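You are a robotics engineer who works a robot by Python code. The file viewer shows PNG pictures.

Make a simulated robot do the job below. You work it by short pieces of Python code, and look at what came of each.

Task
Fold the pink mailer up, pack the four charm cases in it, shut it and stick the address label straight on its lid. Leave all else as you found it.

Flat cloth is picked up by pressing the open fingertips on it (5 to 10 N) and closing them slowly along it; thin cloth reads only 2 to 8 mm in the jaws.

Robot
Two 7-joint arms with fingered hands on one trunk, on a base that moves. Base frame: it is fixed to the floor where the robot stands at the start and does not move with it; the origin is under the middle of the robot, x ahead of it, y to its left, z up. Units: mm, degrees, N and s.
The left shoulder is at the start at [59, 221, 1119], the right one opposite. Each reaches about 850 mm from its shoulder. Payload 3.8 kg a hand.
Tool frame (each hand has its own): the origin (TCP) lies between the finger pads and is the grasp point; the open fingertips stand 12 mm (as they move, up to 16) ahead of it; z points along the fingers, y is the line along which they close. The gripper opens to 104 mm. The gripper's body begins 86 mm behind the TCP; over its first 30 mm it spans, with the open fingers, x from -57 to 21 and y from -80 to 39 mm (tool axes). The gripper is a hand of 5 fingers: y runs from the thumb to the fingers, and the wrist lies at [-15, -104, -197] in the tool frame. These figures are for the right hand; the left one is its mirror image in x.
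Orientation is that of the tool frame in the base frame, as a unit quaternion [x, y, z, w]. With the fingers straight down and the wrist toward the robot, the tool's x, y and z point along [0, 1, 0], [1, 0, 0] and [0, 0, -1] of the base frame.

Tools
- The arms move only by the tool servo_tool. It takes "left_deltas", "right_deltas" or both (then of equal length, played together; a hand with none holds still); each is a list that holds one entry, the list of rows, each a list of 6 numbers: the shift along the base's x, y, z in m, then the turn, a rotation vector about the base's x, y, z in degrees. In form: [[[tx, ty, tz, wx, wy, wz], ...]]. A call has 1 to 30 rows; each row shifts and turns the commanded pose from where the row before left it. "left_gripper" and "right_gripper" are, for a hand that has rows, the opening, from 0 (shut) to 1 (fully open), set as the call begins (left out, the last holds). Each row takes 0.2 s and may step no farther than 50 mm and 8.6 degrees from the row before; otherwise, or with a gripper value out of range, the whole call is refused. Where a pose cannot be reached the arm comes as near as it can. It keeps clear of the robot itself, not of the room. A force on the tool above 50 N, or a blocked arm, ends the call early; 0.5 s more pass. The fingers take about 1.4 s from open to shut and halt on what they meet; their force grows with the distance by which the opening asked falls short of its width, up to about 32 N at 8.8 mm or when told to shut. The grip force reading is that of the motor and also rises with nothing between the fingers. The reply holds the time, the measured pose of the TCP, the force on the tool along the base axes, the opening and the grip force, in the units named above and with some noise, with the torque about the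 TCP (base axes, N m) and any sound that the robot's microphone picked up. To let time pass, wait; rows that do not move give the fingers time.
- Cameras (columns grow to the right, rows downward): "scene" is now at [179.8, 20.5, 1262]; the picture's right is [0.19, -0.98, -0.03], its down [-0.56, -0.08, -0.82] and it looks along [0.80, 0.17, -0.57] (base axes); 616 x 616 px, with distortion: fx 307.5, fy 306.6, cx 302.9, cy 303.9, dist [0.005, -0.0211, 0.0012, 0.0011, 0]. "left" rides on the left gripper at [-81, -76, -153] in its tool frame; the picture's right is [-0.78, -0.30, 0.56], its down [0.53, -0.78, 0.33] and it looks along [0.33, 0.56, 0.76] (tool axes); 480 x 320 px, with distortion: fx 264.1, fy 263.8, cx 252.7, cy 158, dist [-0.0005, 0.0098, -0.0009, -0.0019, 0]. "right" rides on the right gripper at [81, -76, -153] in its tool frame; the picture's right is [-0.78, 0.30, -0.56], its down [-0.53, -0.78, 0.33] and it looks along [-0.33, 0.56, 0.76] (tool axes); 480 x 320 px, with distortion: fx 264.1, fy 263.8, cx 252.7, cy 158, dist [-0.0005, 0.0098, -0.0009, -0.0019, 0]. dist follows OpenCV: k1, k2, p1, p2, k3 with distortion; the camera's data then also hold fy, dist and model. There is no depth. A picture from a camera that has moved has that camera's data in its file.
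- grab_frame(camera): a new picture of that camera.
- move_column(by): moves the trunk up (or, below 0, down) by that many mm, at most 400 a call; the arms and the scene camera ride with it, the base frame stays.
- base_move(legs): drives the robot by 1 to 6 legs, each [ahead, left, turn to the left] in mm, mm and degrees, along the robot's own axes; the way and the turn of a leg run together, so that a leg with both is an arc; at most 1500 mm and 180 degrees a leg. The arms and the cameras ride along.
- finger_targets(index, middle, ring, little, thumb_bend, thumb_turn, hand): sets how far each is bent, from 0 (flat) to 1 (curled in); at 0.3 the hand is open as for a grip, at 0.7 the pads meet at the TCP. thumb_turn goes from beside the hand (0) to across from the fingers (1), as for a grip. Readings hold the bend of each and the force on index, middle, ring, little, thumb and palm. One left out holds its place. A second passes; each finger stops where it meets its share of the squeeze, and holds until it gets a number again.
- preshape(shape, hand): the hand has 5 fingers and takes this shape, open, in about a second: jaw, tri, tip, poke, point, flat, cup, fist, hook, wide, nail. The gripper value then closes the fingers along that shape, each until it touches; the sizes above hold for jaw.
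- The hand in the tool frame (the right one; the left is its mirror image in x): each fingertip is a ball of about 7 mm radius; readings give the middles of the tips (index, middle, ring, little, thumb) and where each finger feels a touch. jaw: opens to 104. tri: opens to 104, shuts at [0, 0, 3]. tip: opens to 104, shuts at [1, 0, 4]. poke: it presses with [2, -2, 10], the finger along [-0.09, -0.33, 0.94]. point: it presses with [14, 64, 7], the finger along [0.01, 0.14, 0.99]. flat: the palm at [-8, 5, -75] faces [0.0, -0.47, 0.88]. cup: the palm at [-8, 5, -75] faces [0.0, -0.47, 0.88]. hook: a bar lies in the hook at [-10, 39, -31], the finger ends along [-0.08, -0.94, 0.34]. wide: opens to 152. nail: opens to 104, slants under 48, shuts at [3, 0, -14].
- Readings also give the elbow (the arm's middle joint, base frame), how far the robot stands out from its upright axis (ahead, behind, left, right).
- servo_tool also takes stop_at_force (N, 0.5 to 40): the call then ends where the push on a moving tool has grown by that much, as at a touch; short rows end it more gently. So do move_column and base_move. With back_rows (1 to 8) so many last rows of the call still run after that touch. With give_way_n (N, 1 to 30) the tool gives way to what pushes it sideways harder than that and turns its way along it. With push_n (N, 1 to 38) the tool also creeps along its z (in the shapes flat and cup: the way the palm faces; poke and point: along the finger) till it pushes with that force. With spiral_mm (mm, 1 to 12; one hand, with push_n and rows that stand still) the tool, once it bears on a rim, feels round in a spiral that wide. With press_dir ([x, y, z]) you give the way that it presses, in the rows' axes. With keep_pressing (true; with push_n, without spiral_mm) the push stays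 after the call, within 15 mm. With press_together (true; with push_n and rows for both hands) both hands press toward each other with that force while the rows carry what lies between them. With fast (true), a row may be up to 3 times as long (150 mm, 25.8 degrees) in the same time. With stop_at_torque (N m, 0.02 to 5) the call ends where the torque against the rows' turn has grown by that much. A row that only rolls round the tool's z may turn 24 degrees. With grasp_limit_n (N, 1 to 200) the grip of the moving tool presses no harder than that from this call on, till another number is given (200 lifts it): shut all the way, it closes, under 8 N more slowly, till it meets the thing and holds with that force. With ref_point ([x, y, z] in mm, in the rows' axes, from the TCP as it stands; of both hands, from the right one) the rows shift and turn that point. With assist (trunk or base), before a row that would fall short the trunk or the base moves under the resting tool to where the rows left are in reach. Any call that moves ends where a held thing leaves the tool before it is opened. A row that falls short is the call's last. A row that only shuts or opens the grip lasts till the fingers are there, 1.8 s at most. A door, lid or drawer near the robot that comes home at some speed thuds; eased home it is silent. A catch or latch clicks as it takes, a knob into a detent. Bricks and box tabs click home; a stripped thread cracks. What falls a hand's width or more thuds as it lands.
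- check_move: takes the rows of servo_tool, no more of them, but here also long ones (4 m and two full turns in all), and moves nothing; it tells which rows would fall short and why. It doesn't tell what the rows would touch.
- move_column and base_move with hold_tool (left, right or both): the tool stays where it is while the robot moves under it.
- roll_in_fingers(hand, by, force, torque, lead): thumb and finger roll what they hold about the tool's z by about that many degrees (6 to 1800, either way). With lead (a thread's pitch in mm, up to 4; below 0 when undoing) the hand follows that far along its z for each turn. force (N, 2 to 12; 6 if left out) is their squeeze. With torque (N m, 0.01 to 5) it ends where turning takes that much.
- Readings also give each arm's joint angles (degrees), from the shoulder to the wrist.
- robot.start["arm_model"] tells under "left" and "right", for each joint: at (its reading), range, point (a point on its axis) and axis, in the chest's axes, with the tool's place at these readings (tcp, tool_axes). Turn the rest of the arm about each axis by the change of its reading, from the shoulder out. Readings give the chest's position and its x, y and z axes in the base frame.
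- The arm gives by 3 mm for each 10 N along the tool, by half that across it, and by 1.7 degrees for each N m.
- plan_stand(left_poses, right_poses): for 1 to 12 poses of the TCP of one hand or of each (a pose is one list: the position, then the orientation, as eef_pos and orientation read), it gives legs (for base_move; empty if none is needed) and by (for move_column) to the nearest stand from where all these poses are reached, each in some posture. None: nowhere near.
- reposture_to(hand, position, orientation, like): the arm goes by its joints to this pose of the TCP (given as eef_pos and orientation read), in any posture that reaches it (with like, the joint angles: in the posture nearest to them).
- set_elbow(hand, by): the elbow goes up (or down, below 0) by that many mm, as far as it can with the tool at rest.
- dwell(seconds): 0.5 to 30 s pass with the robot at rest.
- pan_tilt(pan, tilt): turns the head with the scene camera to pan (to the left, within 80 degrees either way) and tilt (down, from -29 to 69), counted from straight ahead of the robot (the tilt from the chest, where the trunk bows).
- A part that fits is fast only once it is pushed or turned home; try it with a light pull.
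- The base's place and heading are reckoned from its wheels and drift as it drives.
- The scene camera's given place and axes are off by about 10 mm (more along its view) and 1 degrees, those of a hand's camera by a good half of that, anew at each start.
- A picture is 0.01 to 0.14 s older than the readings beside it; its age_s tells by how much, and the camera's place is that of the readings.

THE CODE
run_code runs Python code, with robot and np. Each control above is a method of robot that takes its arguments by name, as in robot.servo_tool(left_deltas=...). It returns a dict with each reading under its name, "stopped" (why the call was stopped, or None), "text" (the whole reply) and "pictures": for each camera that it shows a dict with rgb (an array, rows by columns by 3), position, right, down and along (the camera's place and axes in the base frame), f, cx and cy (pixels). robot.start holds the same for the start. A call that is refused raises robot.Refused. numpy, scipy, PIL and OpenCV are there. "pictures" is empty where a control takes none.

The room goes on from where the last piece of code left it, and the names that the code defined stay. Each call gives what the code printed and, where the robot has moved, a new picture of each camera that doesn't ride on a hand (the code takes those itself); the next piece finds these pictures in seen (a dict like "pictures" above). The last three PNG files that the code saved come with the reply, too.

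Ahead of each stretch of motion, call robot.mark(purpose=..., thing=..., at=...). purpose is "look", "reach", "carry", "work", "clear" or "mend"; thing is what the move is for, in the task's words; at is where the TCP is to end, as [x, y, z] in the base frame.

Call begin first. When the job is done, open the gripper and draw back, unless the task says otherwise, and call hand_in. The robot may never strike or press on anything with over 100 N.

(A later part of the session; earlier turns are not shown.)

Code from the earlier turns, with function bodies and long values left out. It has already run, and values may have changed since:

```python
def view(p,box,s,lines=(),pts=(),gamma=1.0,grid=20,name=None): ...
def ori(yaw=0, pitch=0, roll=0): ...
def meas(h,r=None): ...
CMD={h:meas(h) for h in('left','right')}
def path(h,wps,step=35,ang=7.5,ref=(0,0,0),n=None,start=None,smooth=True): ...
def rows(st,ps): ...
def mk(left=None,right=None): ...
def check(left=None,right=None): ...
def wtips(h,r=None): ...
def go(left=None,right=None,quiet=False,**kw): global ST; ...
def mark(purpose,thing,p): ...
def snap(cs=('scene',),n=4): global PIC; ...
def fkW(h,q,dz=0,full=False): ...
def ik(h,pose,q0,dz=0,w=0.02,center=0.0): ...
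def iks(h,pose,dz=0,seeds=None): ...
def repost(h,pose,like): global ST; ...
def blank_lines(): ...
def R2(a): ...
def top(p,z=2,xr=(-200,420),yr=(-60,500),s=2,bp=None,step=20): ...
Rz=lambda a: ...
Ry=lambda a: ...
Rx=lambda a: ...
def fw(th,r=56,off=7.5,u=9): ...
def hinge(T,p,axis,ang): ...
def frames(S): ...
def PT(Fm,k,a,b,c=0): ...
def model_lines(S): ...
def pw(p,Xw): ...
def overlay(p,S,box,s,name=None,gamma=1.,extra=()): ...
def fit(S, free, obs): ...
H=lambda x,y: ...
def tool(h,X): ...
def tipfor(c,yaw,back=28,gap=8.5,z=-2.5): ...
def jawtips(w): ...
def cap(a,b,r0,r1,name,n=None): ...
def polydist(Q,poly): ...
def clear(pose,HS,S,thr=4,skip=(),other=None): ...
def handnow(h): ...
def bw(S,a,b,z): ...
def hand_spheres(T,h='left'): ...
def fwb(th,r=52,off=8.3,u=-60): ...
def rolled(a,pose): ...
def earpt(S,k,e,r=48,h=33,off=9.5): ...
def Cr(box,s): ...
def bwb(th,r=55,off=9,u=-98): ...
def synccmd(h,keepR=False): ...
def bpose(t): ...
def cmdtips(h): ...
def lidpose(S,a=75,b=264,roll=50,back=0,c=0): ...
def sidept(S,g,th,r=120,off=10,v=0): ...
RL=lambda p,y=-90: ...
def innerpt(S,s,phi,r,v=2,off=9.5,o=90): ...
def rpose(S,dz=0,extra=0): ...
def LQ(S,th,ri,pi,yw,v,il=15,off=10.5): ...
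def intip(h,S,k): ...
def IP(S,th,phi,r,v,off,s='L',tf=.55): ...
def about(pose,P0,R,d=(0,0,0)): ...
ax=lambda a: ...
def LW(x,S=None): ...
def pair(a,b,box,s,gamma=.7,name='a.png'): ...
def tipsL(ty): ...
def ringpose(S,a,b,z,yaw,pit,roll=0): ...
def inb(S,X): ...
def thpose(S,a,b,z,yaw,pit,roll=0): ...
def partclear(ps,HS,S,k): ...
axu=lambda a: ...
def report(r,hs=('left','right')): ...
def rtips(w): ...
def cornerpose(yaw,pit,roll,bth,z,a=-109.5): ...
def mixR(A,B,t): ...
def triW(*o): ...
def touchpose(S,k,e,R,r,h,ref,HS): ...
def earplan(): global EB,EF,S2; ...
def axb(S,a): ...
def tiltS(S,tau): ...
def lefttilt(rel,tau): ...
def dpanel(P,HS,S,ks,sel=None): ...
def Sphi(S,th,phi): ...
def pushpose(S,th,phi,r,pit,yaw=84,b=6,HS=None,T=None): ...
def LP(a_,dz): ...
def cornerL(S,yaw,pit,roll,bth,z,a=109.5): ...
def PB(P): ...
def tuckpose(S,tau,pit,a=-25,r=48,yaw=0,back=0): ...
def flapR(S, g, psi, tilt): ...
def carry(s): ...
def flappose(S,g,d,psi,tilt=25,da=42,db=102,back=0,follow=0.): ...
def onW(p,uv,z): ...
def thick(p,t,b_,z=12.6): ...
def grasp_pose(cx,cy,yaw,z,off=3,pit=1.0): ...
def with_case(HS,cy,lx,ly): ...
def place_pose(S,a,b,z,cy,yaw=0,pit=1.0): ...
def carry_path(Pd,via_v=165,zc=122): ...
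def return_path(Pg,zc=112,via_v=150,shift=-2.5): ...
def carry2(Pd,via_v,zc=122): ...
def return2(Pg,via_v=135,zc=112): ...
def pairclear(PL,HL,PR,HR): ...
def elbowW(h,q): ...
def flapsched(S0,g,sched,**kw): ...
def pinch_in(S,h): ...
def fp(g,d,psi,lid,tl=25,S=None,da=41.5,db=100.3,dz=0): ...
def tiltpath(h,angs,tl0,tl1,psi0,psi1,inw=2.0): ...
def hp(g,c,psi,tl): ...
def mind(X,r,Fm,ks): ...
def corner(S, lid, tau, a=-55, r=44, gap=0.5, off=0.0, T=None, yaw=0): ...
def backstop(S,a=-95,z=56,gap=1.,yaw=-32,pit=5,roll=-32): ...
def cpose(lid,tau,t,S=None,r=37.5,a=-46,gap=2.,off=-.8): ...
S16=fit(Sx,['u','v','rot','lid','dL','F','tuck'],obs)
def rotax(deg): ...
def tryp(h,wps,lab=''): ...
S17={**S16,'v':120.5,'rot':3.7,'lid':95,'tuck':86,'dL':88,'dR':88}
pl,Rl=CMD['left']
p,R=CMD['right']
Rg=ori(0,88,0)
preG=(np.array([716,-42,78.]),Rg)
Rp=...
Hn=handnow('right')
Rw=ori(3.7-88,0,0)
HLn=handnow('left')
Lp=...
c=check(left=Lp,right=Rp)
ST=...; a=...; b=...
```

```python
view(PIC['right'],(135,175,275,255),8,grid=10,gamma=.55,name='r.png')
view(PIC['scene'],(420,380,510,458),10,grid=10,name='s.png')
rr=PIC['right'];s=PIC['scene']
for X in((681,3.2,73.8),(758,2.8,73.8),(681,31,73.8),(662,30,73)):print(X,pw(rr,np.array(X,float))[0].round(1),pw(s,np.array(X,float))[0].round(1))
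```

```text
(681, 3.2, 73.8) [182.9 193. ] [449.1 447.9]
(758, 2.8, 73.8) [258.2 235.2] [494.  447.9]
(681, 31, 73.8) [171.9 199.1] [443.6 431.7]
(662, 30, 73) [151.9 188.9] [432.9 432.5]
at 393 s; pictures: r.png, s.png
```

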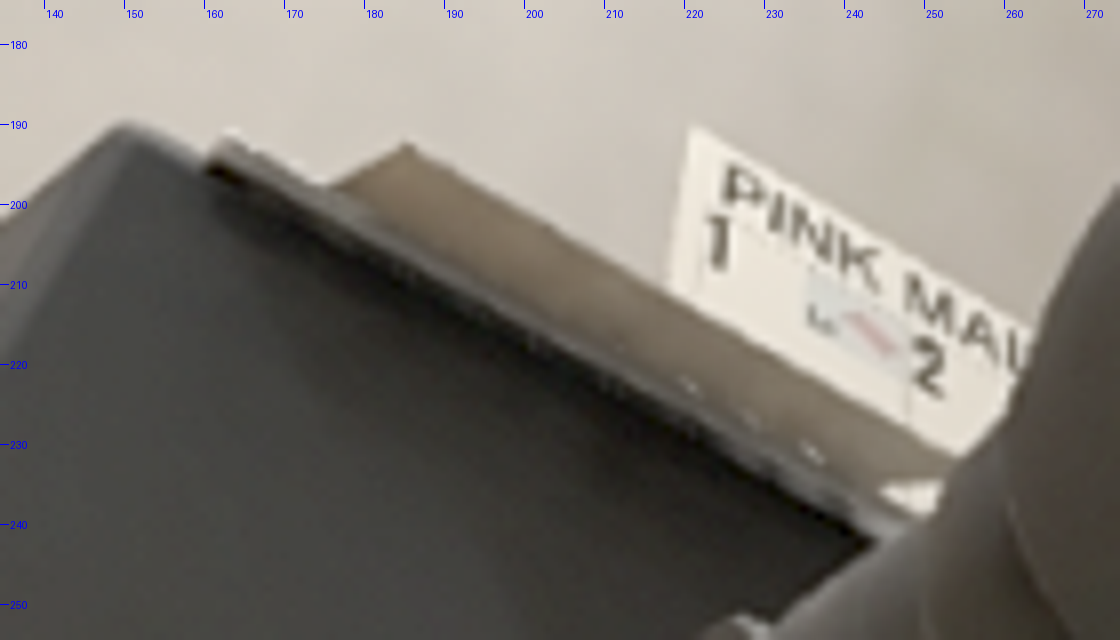

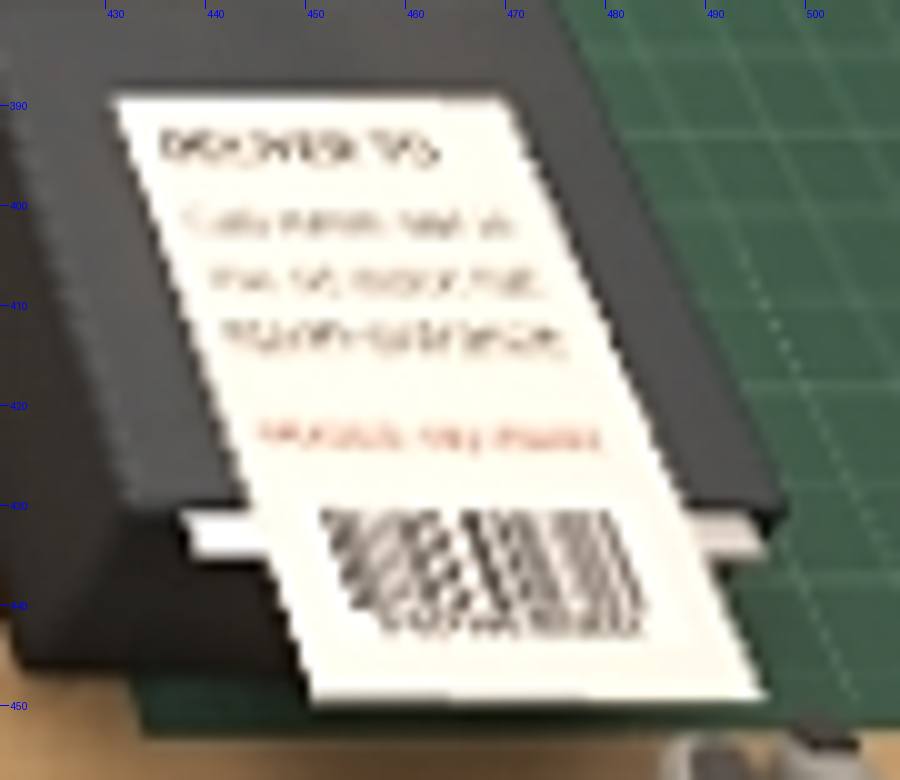

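```python
print('label near-left',triW((s,450.7,449.6),(rr,185.5,192.3)))
print('lip near-left',triW((s,439,435),(rr,163,191.5)))
print('lip back-left',triW((s,437.5,430.5),(rr,160,194)))
for uv in((450.7,449.6),(496.3,449.6),(430.7,389),(469.8,389.2)):print(onW(s,uv,74.5))
l=PIC['left']
view(PIC['left'],(220,0,480,260),4,grid=10,name='l.png');view(PIC['scene'],(155,340,310,450),6,grid=10,name='s.png')
```

```text
label near-left (array([6.822e+02, 2.000e-01, 7.440e+01]), [0.3, 0.3])
lip near-left (array([670.5,  25.1,  74.1]), [0.2, 0.2])
lip back-left (array([670.6,  33.3,  73.6]), [0.3, 0.3])
[6.82459032e+02 4.04471914e-02 7.45000000e+01]
[ 7.60290059e+02 -2.98300580e-01  7.45000000e+01]
[683.63828013 115.5510016   74.5       ]
[760.53713009 115.43499717  74.5       ]
at 393 s; pictures: l.png, s.png
```

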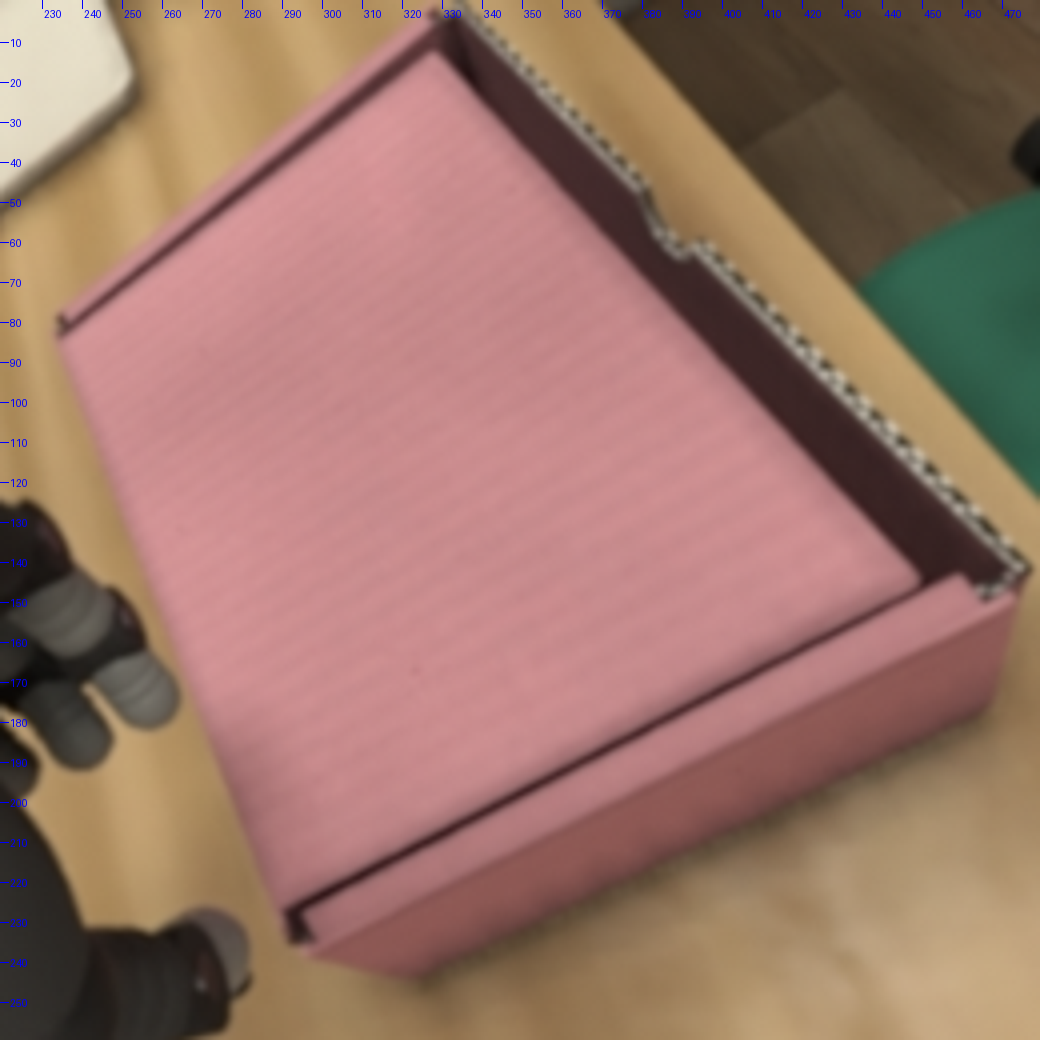

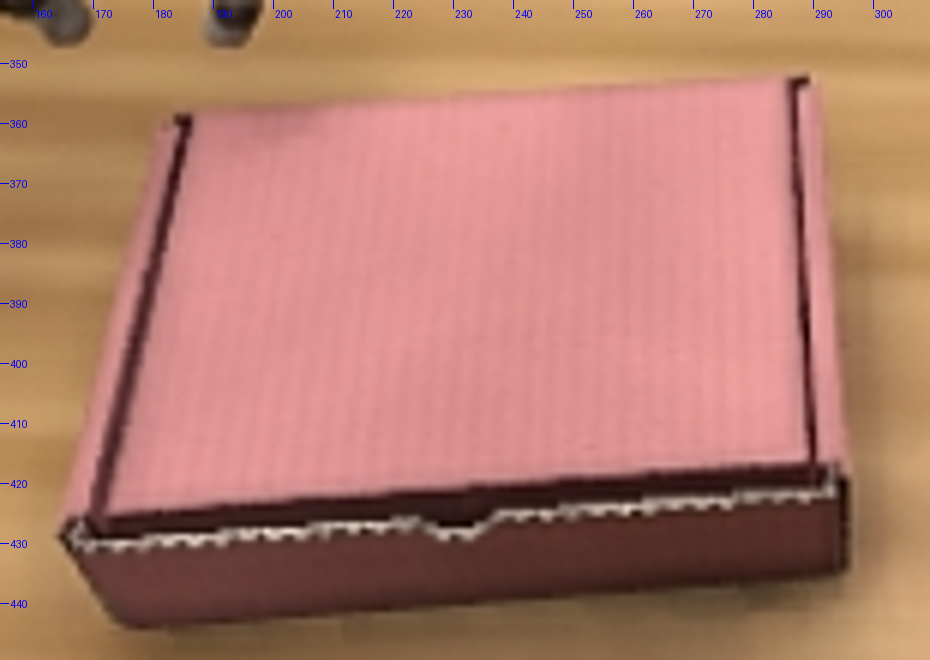

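```python
obs=[(s,'F',0,-131.5,230.5,428.5),(s,'F',112.5,-142.5,293,421.7),(s,'F',-112.5,-142.5,166.7,430.2),(s,'floor',115.5,-74,295.5,434.5),(s,'floor',-115.5,-74,174.5,443.5),(s,'B',112.5,141.5,289,352.5),
 (s,'lid',-104,285,171.7,425),(s,'lid',104,285,289.5,416.5),(s,'lid',-104,141.5,186.3,358.5),(s,'lid',104,141.5,286,352.5),
 (l,'lid',-104,285,449.5,144),(l,'lid',104,285,328,12),(l,'lid',-104,141.5,291,227),(l,'lid',104,141.5,234,84.5),(l,'F',-112.5,-142.5,476,141.5),(l,'F',0,-131.5,386.5,60)]
S18=fit(S17,['u','v','rot','lid','F'],obs);S18b=fit(S17,['u','v','rot','lid','F','B'],obs)
for nm_,a,b in(('FL',(s,171.7,425),(l,449.5,144)),('FR',(s,289.5,416.5),(l,328,12)),('BL',(s,186.3,358.5),(l,291,227)),('BR',(s,286,352.5),(l,234,84.5))):print(nm_,triW(a,b))
print(PT(frames(S18),'lid',0,213.2))
p,R=CMD['right']
for pit in(90,86,82):
    Rg=ori(0,pit,0);G=(np.array([721.3,12.5,74.3])-Rg@[0,-1.5,3],Rg)
    tryp('right',[G],f'pit{pit}')
```

```text
rms 0.72 {'u': 297.4, 'v': 119.3, 'rot': 5.0, 'lid': 94.9, 'F': 85.8}
rms 0.67 {'u': 297.3, 'v': 121.2, 'rot': 5.0, 'lid': 93.3, 'F': 84.2, 'B': 88.2}
FL (array([198.8,  44.3,  68. ]), [0.4, 0.4])
FR (array([409. ,  62.3,  64.5]), [0.4, 0.4])
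BL (array([186.1, 186.2,  71.5]), [1.4, 1.4])
BR (array([397.2, 206.7,  68.4]), [0.6, 0.6])
[296.96566147 124.81302834  68.06928089]
pit90 every row is in reach
pit86 every row is in reach
pit82 every row is in reach
at 393 s; pictures: scene
```

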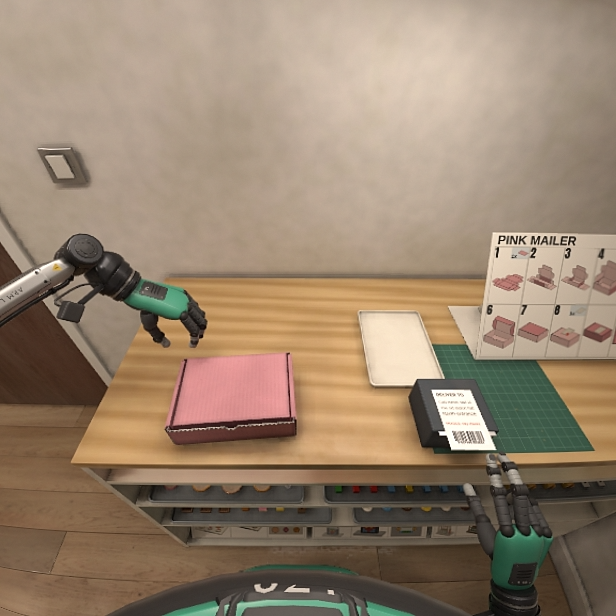

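```python
p,R=CMD['right'];m=meas('right')[0]
G=(np.array([721.4,11.5,74.4])-R@[0,-1.0,3]+(p-m)*.7,R);print(G[0])
Rp=[(p+(G[0]-p)*np.array(k),R) for k in((.3,.15,.3),(.7,.4,.7),(1,.65,1),(1,.87,1),(1,1,1))]
c=check(right=Rp)
if 'every row' in c['text']:
    r=go(right=Rp,right_gripper=24/104,grasp_limit_n=12)
    print(wtips('right').round(1))
    snap(('scene','right'),4)
    view(PIC['right'],(120,120,360,300),4,grid=10,gamma=.6,name='r.png');view(PIC['scene'],(410,370,540,500),7,grid=10,name='s.png')
```

```text
[722.19340854   8.59769375  75.78408932]
CHECK every row is in reach
right fingertips at the last pose, as now bent (base frame): [[527.0, -118.0, 983.0], [529.0, -136.0, 984.0], [473.0, -159.0, 920.0], [469.0, -172.0, 919.0], [521.0, -127.0, 868.0]]
t 394.1 stopped: None
  > right joints allow a turn about the tool's z of: [20.0, -310.0]
right W [723.9   8.7  75.4] err [ 1.7  0.1 -0.4] [-0.3  0.4 -0.3] F [ 0.4 -0.6  0.4] w 28.3 ff [0.0, 0.0, 0.1, 0.0, 0.0, 0.0] q [   4   51  -79   78 -106 -107  153]
[[715.3  13.8  96.7]
 [733.   13.4  97.1]
 [748.8 -48.3  70.9]
 [759.9 -55.1  69.2]
 [723.8   9.7  55.2]]
at 394 s; pictures: scene, r.png, s.png
```

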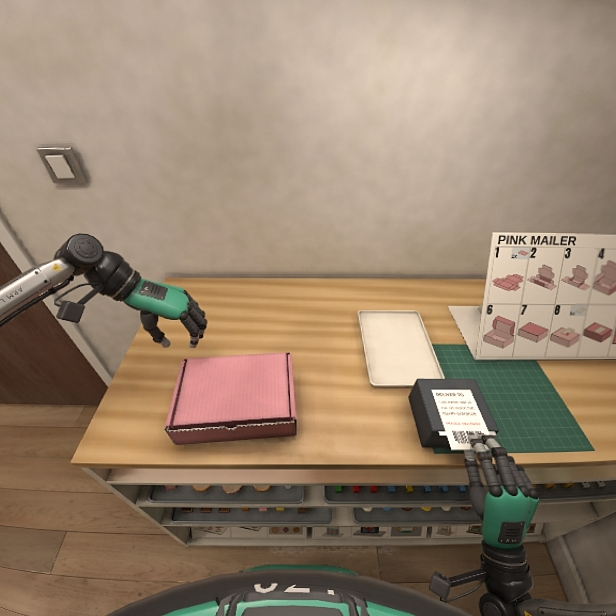

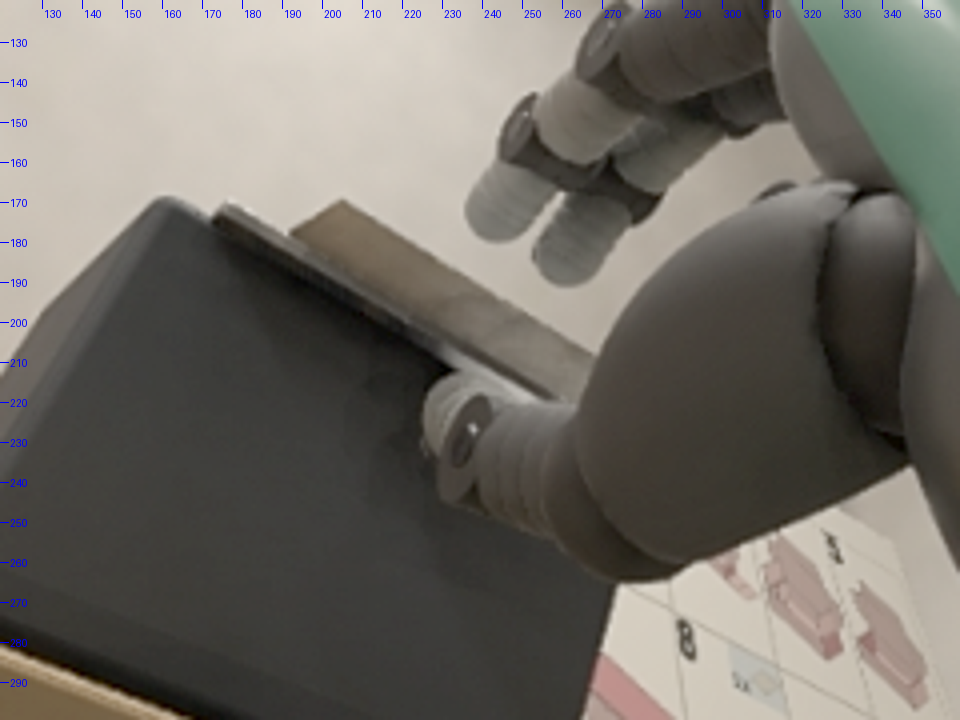

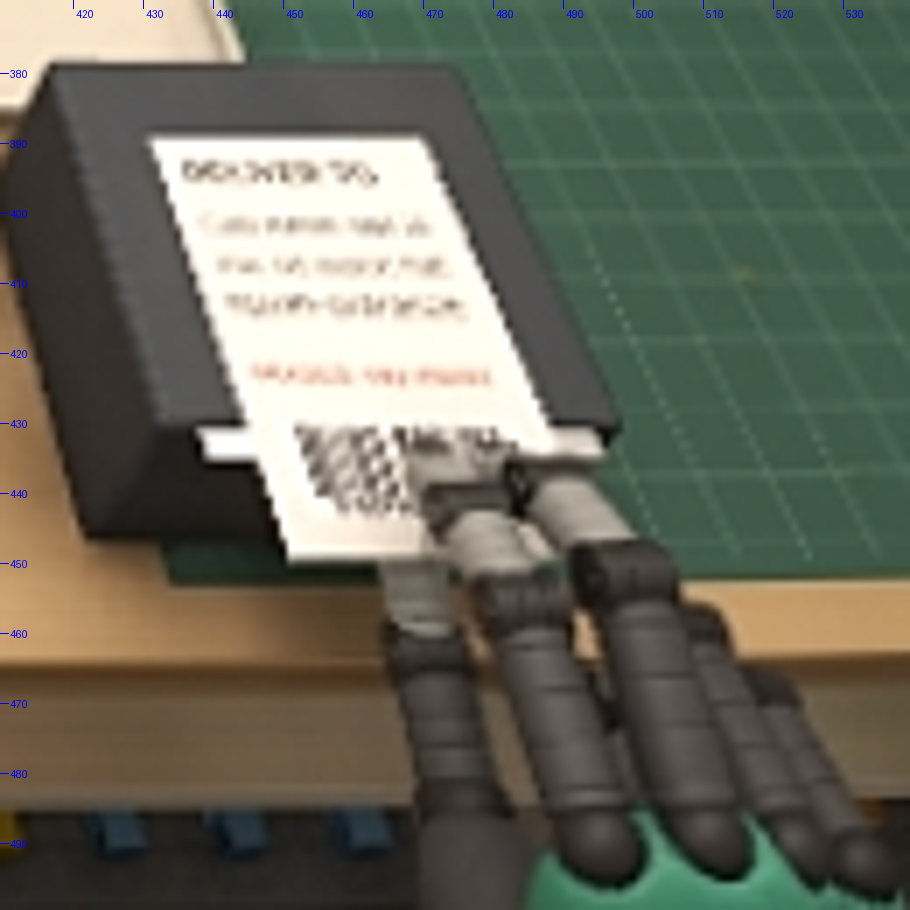

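```python
p,R=CMD['right'];d=np.array([-2,2,-1.2])
r=go(right=[(p+d*.6,R),(p+d,R),(p+d,R),(p+d,R),(p+d,R)],right_gripper=0,grasp_limit_n=12)
print(wtips('right').round(1),ST['right_fingertips'],ST['right_grasp_force'])
snap(('scene','right'),4)
view(PIC['right'],(120,120,360,300),4,grid=10,gamma=.6,name='r.png');view(PIC['scene'],(410,370,540,500),7,grid=10,name='s.png')
```

```text
t 395.6 stopped: None
  > left_mean force: [0.03, 0.13, 0.02]
  > right_mean force: [-0.24, -0.37, 1.01]
  > right_touch: [[9.6, 0.6, 5.1], [-9.0, -0.1, 3.6], -, -, [0.5, 0.7, 3.3]]
  > right joints allow a turn about the tool's z of: [20.0, -310.0]
right W [722.2   9.6  74.5] err [ 2.  -1.  -0.1] [-0.4  0.5 -0.3] F [-0.5 -0.4  1.9] w 0.2 ff [5.6, 3.9, 0.1, 0.0, 2.0, 0.0] q [   4   51  -79   78 -106 -107  152]
[[713.4  14.9  79.1]
 [731.9  13.6  80.7]
 [746.4 -48.3  69.6]
 [757.9 -54.1  69.6]
 [722.4  13.1  67.1]] [[8.9, 4.7, 5.1], [-9.6, 6.4, 3.8], [-24.6, -7.1, -57.5], [-36.1, -7.2, -63.3], [-0.3, -7.2, 3.8]] 12.5
at 396 s; pictures: scene, r.png, s.png
```

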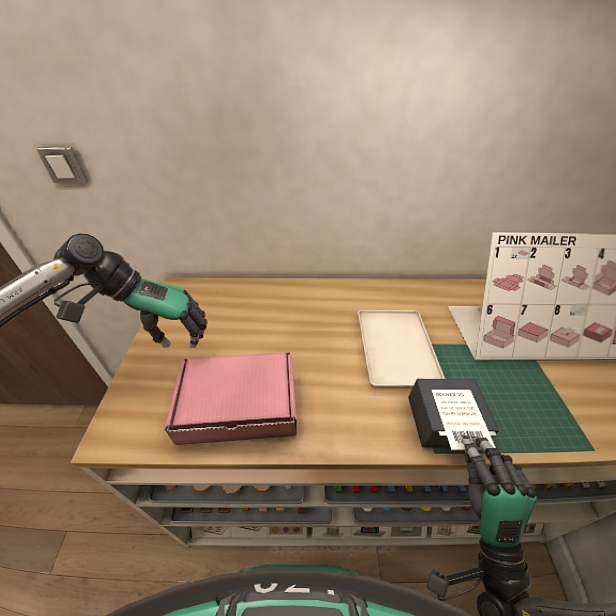

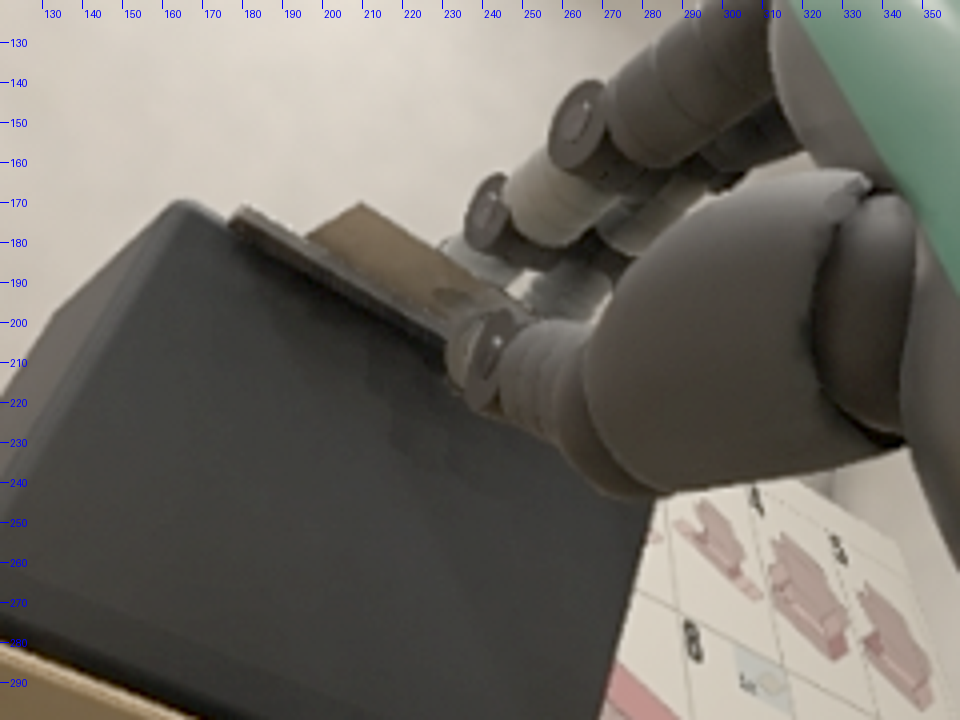

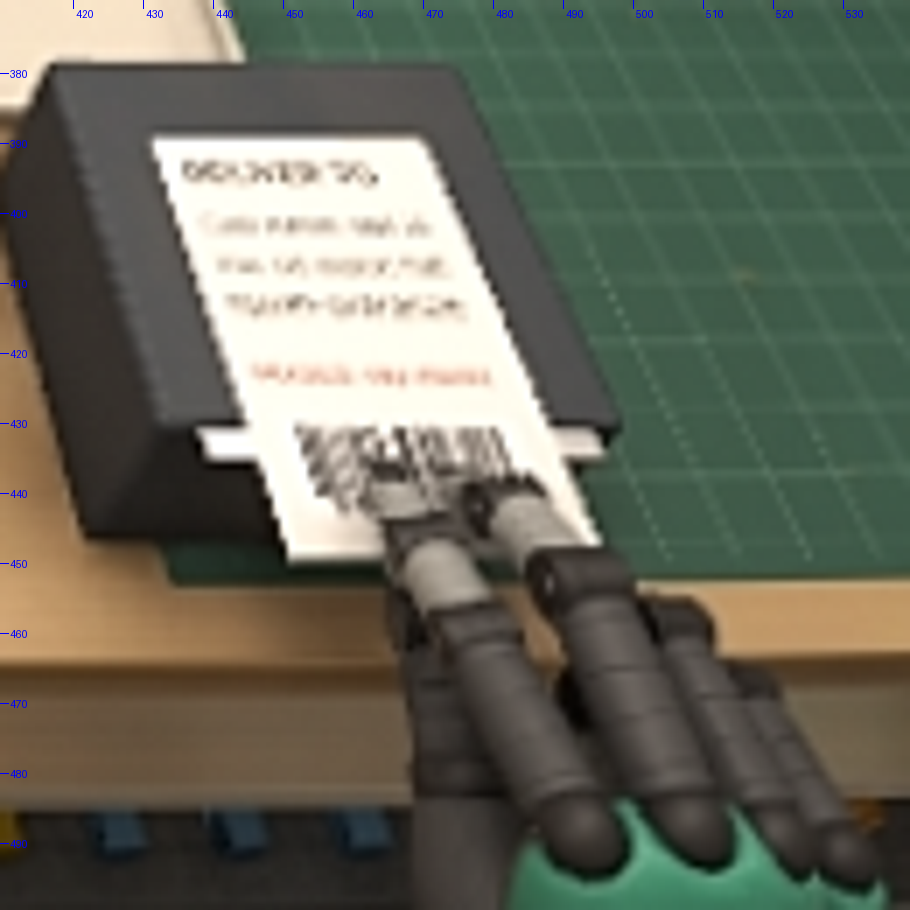

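```python
p,R=CMD['right']
mark('carry','address label',np.array([301,80,100.]))
r=go(right=[(p+[0,-.5,2],R),(p+[0,-2,6],R),(p+[0,-4,11],R),(p+[0,-6,16],R),(p+[0,-8,21],R)],right_gripper=0,grasp_limit_n=12,stop_at_force=9)
print(wtips('right').round(1),ST['right_fingertips'],ST['right_grasp_force'],ST['right_torque'])
snap(('scene','right'),4)
view(PIC['right'],(120,120,360,300),4,grid=10,gamma=.6,name='r.png');view(PIC['scene'],(410,370,540,500),7,grid=10,name='s.png')
```

```text
t 397.1 stopped: None
  > right_touch: [[8.4, -0.8, 5.1], [-9.1, -0.3, 2.8], -, -, [-0.2, -1.4, 2.5]]
  > right joints allow a turn about the tool's z of: [30.0, -300.0]
right W [720.    3.3  94.1] err [-0.2  0.7 -1.5] [-0.5  0.4 -0.3] F [0.8 0.7 0.8] w 0.2 ff [5.5, 4.5, 0.0, 0.0, 10.4, 0.1] q [   3   54  -79   85 -107 -107  150]
[[712.2   7.7  97.9]
 [729.1   6.2  99. ]
 [745.  -62.7  91.5]
 [756.2 -67.5  91.8]
 [720.6   4.   88.4]] [[7.8, 3.9, 4.2], [-9.1, 5.1, 2.7], [-25.4, -5.3, -65.7], [-36.6, -5.1, -70.5], [-0.7, -5.7, 0.9]] 12.4 [0.0, 0.05, 0.03]
at 397 s; pictures: scene, r.png, s.png
```

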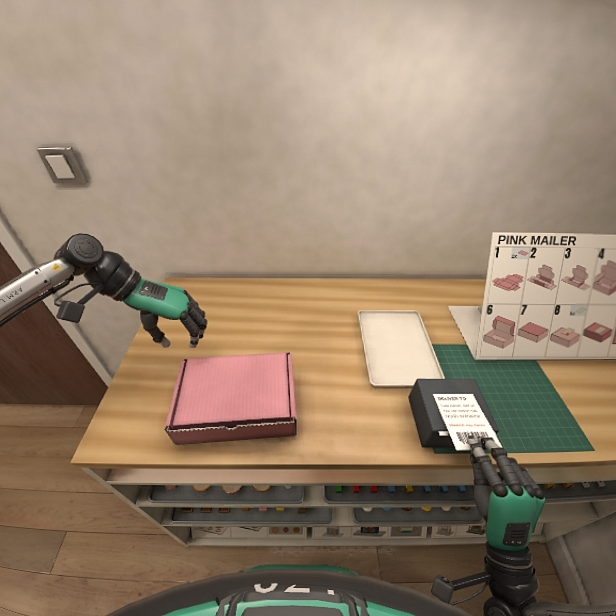

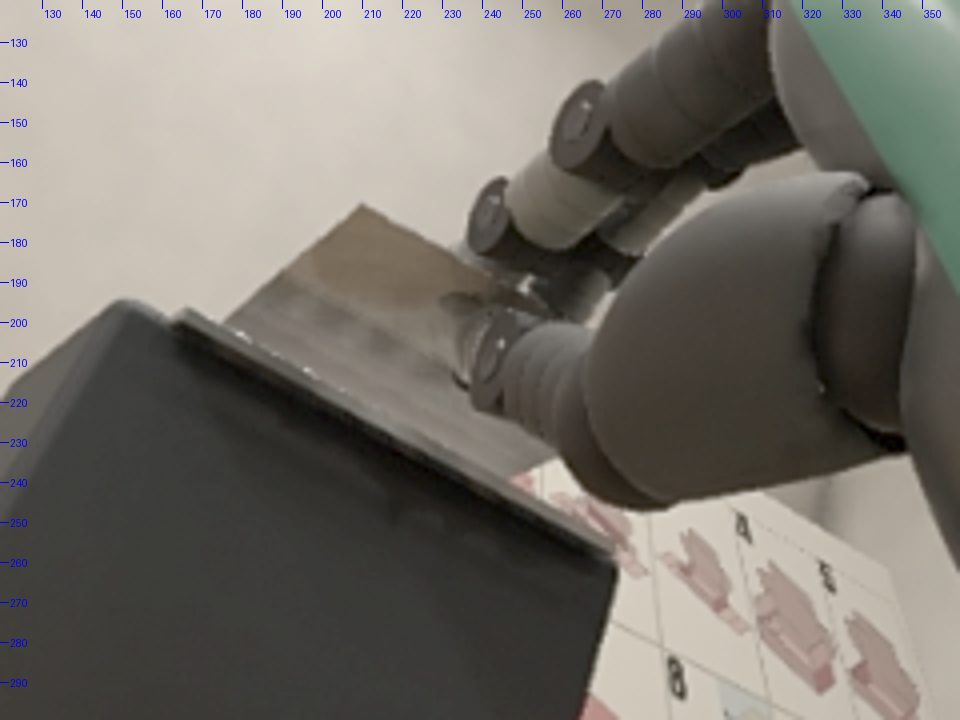

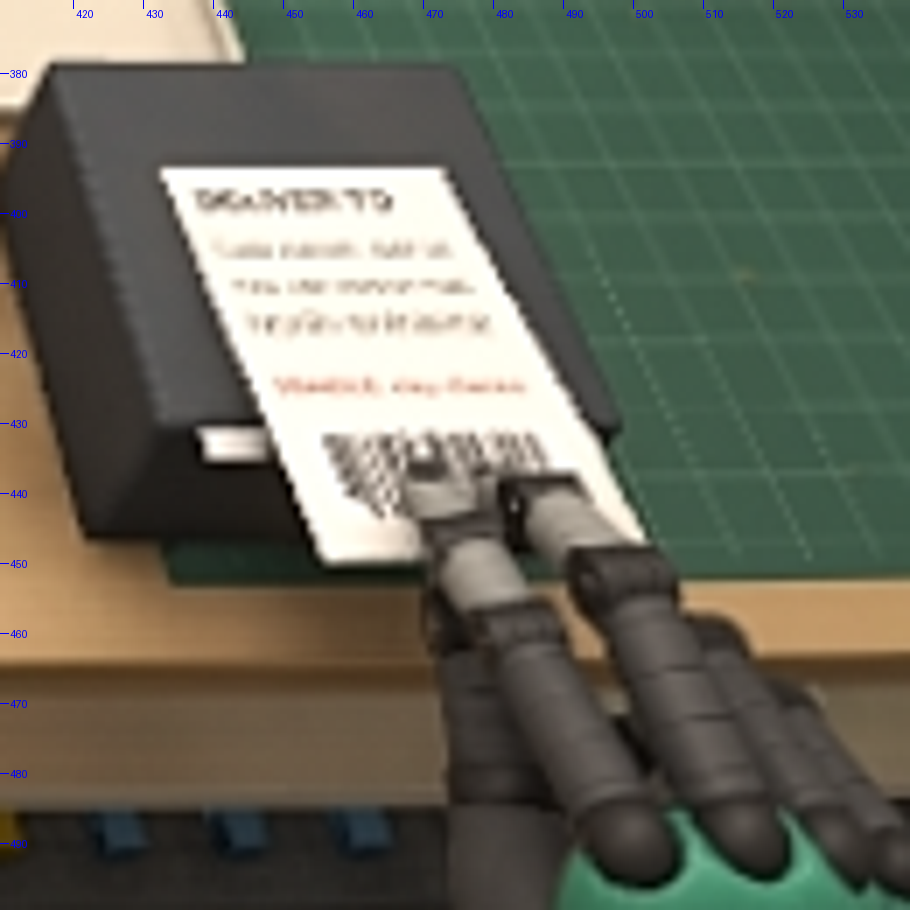

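```python
p,R=CMD['right']
Rh=Rz(S18['rot'])@Rx(-11)@R
Ph=(bw(S18,0,-33,140)-Rh@[0,-1,3],Rh)
Rp=path('right',[(p+[-2,-2,30],R),(p+[-40,0,62],mixR(R,Rh,.1)),(np.array([520,40,162.]),mixR(R,Rh,.55)),(Ph[0]+[50,-4,12],mixR(R,Rh,.95)),Ph],step=[16,30,40,40,22])
Hn=handnow('right');HLn=handnow('left')
print(len(Rp),[(i,clear(x,Hn,S18,thr=20)) for i,x in enumerate(Rp) if clear(x,Hn,S18,thr=20)],pairclear(CMD['left'],HLn,Rp[-1],Hn))
c=check(right=Rp)
if 'every row' in c['text']:
    r=go(right=Rp,right_gripper=0,grasp_limit_n=12)
    print(wtips('right').round(1),ST['right_fingertips'])
    snap(('scene','right','left'),6)
    view(PIC['right'],(80,120,360,320),4,grid=10,gamma=.6,name='r.png');view(PIC['scene'],(155,335,310,450),7,grid=10,name='s.png');view(PIC['left'],(220,0,480,260),4,grid=10,name='l.png')
```

```text
15 [(0, {'disp': ('thumb', 11.2)})] (94.1, 'index', 'indextip')
CHECK every row is in reach
right fingertips at the last pose, as now bent (base frame): [[545.0, 309.0, 995.0], [548.0, 292.0, 996.0], [483.0, 262.0, 1002.0], [481.0, 249.0, 1003.0], [542.0, 300.0, 986.0]]
t 400.7 stopped: None
  > right_touch: [[7.7, -0.6, 4.3], [-8.7, 0.5, 3.8], -, -, [-0.4, -0.3, 3.0]]
  > right joints allow a turn about the tool's z of: [30.0, -240.0]
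right W [302.3  84.2 140. ] err [ 1.7  0.4 -1.6] [-0.1  0.2 -0.1] F [ 0.4 -0.3 -0.2] w 0.2 ff [5.3, 4.5, 0.1, 0.1, 9.3, 0.1] q [  15    3  -80   74 -104  -79  112]
[[294.1  88.5 142.9]
 [311.1  88.8 144.3]
 [333.2  21.4 149.6]
 [344.7  17.8 150.9]
 [303.   83.8 134.2]] [[7.8, 3.9, 4.2], [-9.1, 5.1, 2.7], [-25.4, -5.3, -65.7], [-36.6, -5.1, -70.5], [-0.7, -5.7, 0.9]]
at 401 s; pictures: scene, r.png, s.png, l.png
```

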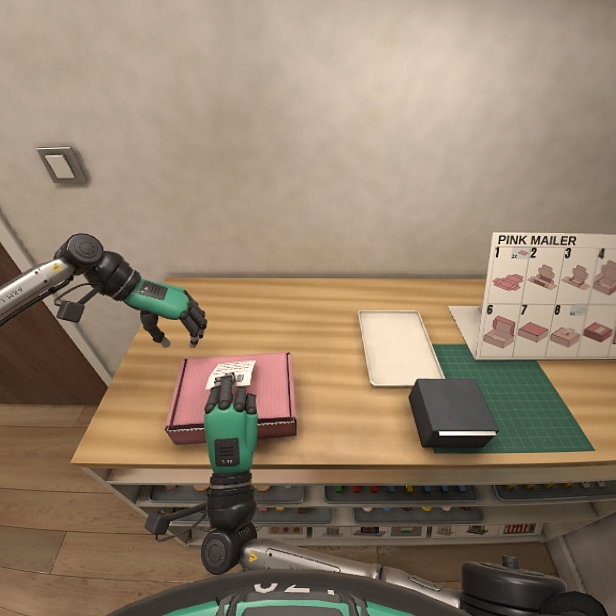

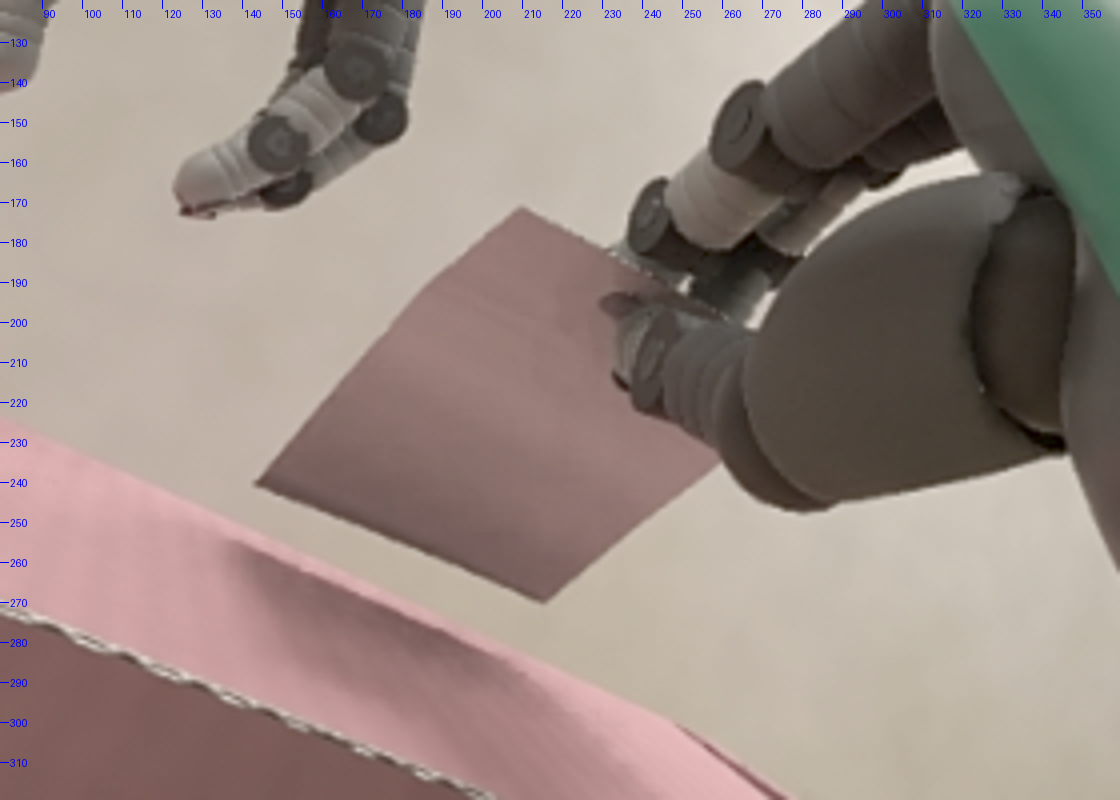

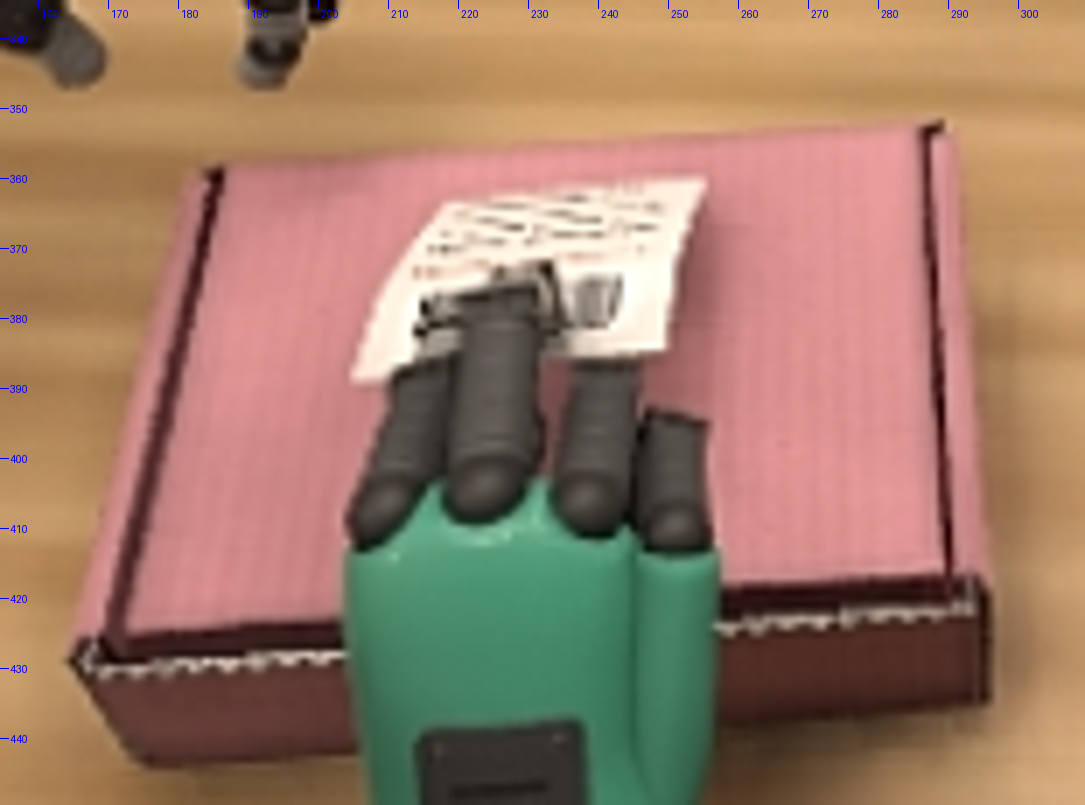

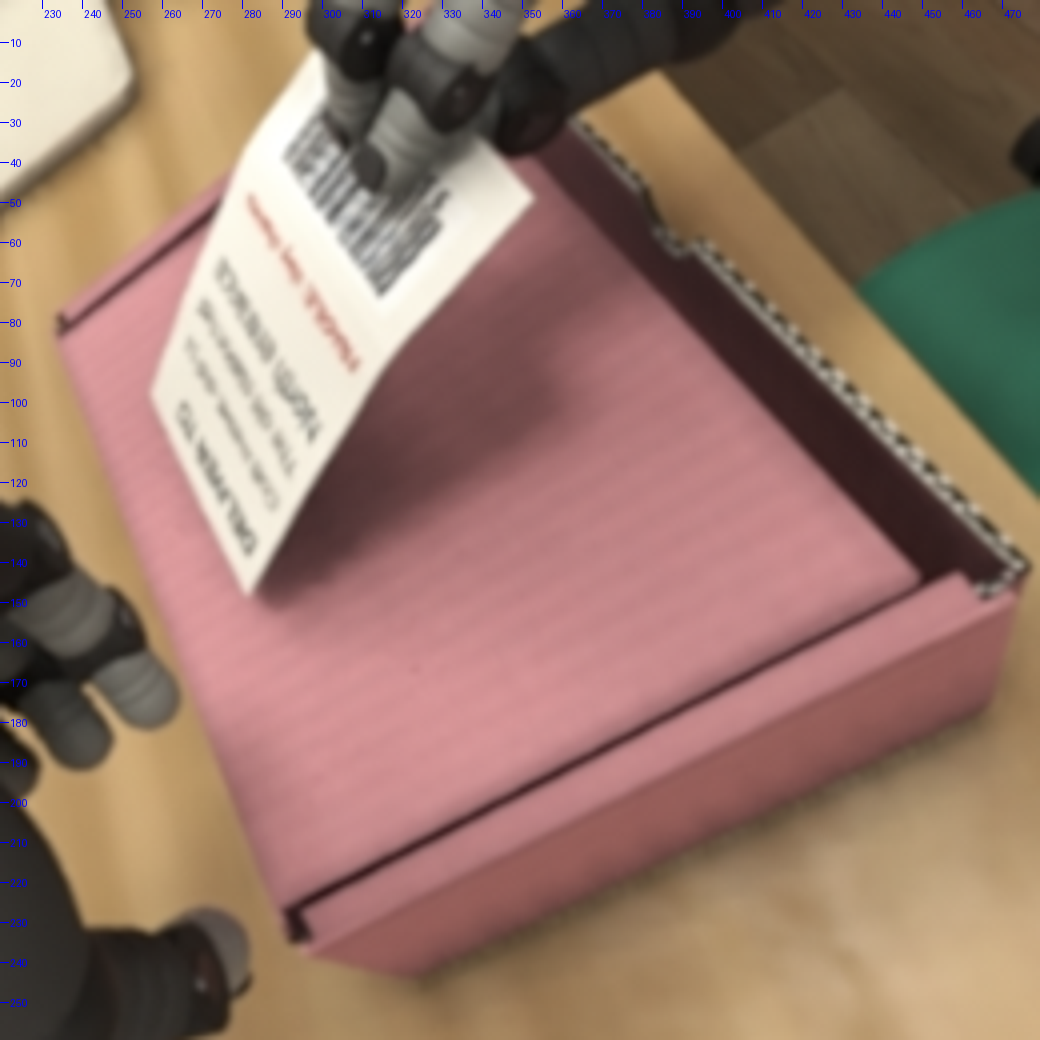

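```python
s,l,rr=PIC['scene'],PIC['left'],PIC['right']
pts={'FarL':[(s,218,363.5),(l,281.5,149),(rr,143,240)],'FarR':[(s,255.3,360),(l,257,97.5),(rr,215.3,270)],'NearL':[(s,204.7,389),(l,353,49),(rr,209.7,171)],'KinkL':[(l,316.5,91),(rr,186,191)]}
LB={}
for k,v in pts.items():
    X,e=triW(*v);LB[k]=X;print(k,X.round(1),e,inb(S18,X).round(1), '| pairs',[inb(S18,triW(v[i],v[j])[0])[0].round(1).tolist() for i in range(len(v)) for j in range(i)])
print('NearR',inb(S18,onW(s,(249.3,384.5),LB['NearL'][2])).round(1))
for nm_,v in(('BL',[(s,186.3,358.5),(l,291,227)]),('BR',[(s,286,352.5),(l,234,84.5),(rr,248,300.3)]),('FL',[(s,171.7,425),(l,449.5,144)])):print(nm_,inb(S18,triW(*v)[0]).round(1),triW(*v)[1])
print(inb(S18,wtips('right')).round(1))
print(np.linalg.norm(LB['FarL']-LB['FarR']),np.linalg.norm(LB['KinkL']-LB['NearL']),np.linalg.norm(LB['KinkL']-LB['FarL']))
```

```text
FarL [258.9 166.7  82.3] [0.9, 1.0, 0.5] [[-34.3  50.6  80.8]] | pairs [[-34.0, 51.0, 79.6], [-34.0, 51.0, 81.1], [-35.0, 49.9, 81.1]]
FarR [334.3 174.   85.3] [1.3, 0.8, 1.3] [[41.5 51.2 83.8]] | pairs [[42.6, 51.3, 82.9], [41.8, 52.1, 83.8], [40.0, 50.3, 84.5]]
NearL [265.6  72.3 140.6] [0.9, 0.7, 0.4] [[-35.8 -44.1 139.1]] | pairs [[-35.6, -44.0, 138.6], [-35.7, -43.5, 139.3], [-36.5, -44.5, 139.1]]
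KinkL [261.8 107.4 127.4] [1.0, 1.0] [[-36.6  -8.8 125.9]] | pairs [[-36.6, -8.8, 125.9]]
NearR [[ 39.9 -41.  139.1]]
BL [[-105.1   76.5   69.5]] [1.3, 1.3]
BR [[105.8  77.8  68.4]] [1.3, 1.0, 1.3]
FL [[-104.8  -66.1   66.1]] [0.5, 0.5]
[[  -6.   -30.4  141.4]
 [  10.9  -31.7  142.8]
 [  27.  -100.7  148.1]
 [  38.2 -105.3  149.4]
 [   2.4  -35.8  132.7]]
75.8119383738472 37.69204160031664 74.55809815170984
at 401 s; pictures: none, as the robot has not moved
```

```python
p,R=CMD['right'];pm,Rm_=meas('right');PC=np.array([0,-.7,3.]);c_meas=pm+Rm_@PC;print(inb(S18,c_meas).round(1),p-pm)
RB=Rz(S18['rot']);Rfix=RB@Rz(-.4)@Ry(2.3)@RB.T
Xf=np.array([c_meas+Rfix@(LB[k]-c_meas) for k in('FarL','FarR','NearL')]);print(inb(S18,Xf).round(1))
a_off=inb(S18,Xf)[:2,0].mean()-inb(S18,c_meas)[0,0];print('label centre minus pinch a',a_off)
offs=(p-pm)*.6
def lab(b,z,dp):
    Rn=RB@Rx(-dp)@RB.T@Rfix@R;return (bw(S18,.3-a_off*.6,b,z+1.5)-Rn@PC+offs,Rn)
Rp=[lab(-28,132,0),lab(-23,127,0),lab(-22,123,0),lab(-26,117.5,2),lab(-29.5,112,5),lab(-32,106,9),lab(-33.5,101,13),lab(-34.3,97,16)]
Hn=handnow('right')
for x in Rp:print(x[0].round(1),partclear(x,Hn,S18,'lid'),partclear(x,Hn,S18,'F'))
print(dpanel(Rp[-1],Hn,S18,['lid','F']))
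check(right=Rp)
```

```text
[[  1.8 -32.7 137.1]] [-1.72486055 -0.43363313  1.64922323]
[[-35.9  50.8  82.3]
 [ 39.9  51.   82.2]
 [-35.8 -43.8 140.6]]
label centre minus pinch a 0.24347009561612798
[299.3  88.4 135.8] {} {}
[298.9  93.4 130.8] {} {}
[298.8  94.4 126.8] {} {}
[299.1  90.5 121.4] {} {}
[299.4  87.1 116.1] {} {}
[299.6  84.7 110.3] {} {}
[299.7  83.3 105.4] {} {}
[299.8  82.6 101.6] {} {}
(13.3, 'thumb', 'F[-3.0, -165.0]')
CHECK every row is in reach
right fingertips at the last pose, as now bent (base frame): [[544.0, 310.0, 954.0], [547.0, 293.0, 954.0], [487.0, 264.0, 979.0], [485.0, 251.0, 981.0], [539.0, 301.0, 946.0]]
at 401 s; pictures: scene
```

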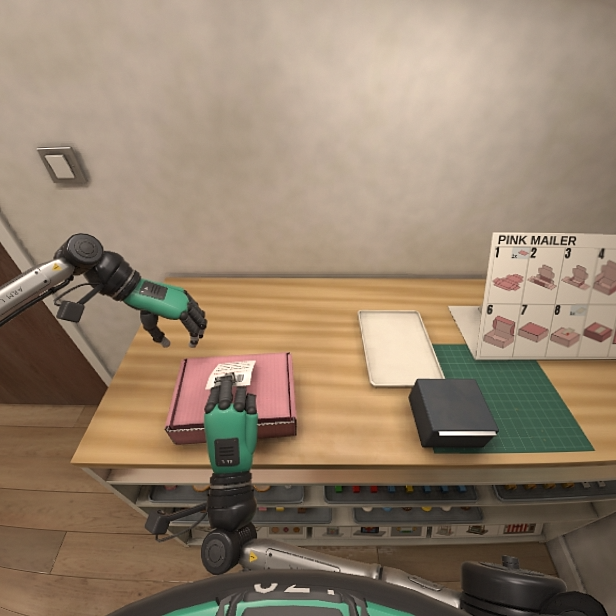

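```python
Rp=[lab(-27,133,0),lab(-22.3,128,0),lab(-21.3,124,0),lab(-25.5,118.5,2),lab(-29,113,5),lab(-32,106.5,9),lab(-33.5,101,13),lab(-34.3,96.5,16)]
RL=ori(S18['rot']-90,0,0);HLn=handnow('left');print(ST['left_fingertips'])
PLh=(bw(S18,0,43,106),RL)
Lp=path('left',[(np.array([255,170,132.]),RL),PLh],n=8)
print([pairclear(a,HLn,b,Hn)[0] for a,b in zip(Lp,Rp)])
c=check(left=Lp,right=Rp)
if 'every row' in c['text']:
    mark('carry','address label',Rp[-1][0])
    r=go(left=Lp,right=Rp,right_gripper=0)
    snap(('scene','right','left'),6)
    view(PIC['right'],(80,120,360,320),4,grid=10,gamma=.6,name='r.png');view(PIC['scene'],(155,335,310,450),7,grid=10,name='s.png');view(PIC['left'],(180,40,480,320),4,grid=10,name='l.png')
```

```text
[[-5.7, 26.0, 3.8], [11.1, 25.0, 3.9], [26.6, 25.2, 1.5], [41.1, 27.9, -12.2], [0.5, -25.9, 3.9]]
[80.1, 68.2, 60.8, 60.4, 60.3, 60.7, 58.6, 57.6]
CHECK every row is in reach
left fingertips at the last pose, as now bent (base frame): [[617.0, 291.0, 953.0], [633.0, 294.0, 953.0], [649.0, 297.0, 956.0], [664.0, 298.0, 969.0], [612.0, 342.0, 953.0]]
right fingertips at the last pose, as now bent (base frame): [[544.0, 310.0, 953.0], [547.0, 293.0, 954.0], [487.0, 264.0, 978.0], [485.0, 251.0, 980.0], [539.0, 301.0, 945.0]]
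t 402.6 stopped: None
  > right_touch: [[7.4, -0.9, 4.0], [-8.6, -0.8, 2.8], -, -, [-0.1, -0.4, 2.6]]
  > left joints allow a turn about the tool's z of: [320.0, -30.0]
  > right joints allow a turn about the tool's z of: [30.0, -240.0]
left W [293.1 161.2 106. ] err [-0.5 -0.9  0. ] [-0.2  0.   0.1] F [0.2 0.1 0.2] w 35.3 ff [0.0, 0.0, 0.0, 0.1, 0.0, 0.1] q [ 45  44 -56  88 -91  66 123]
right W [298.8  83.8 102.2] err [-1.   1.2  1.1] [-0.3  0.1 -0. ] F [-0.7  0.2 -0.4] w 0.2 ff [5.9, 4.3, 0.1, 0.0, 9.2, 0.1] q [ 10   3 -76  80 -92 -72 106]
at 403 s; pictures: scene, r.png, s.png, l.png
```

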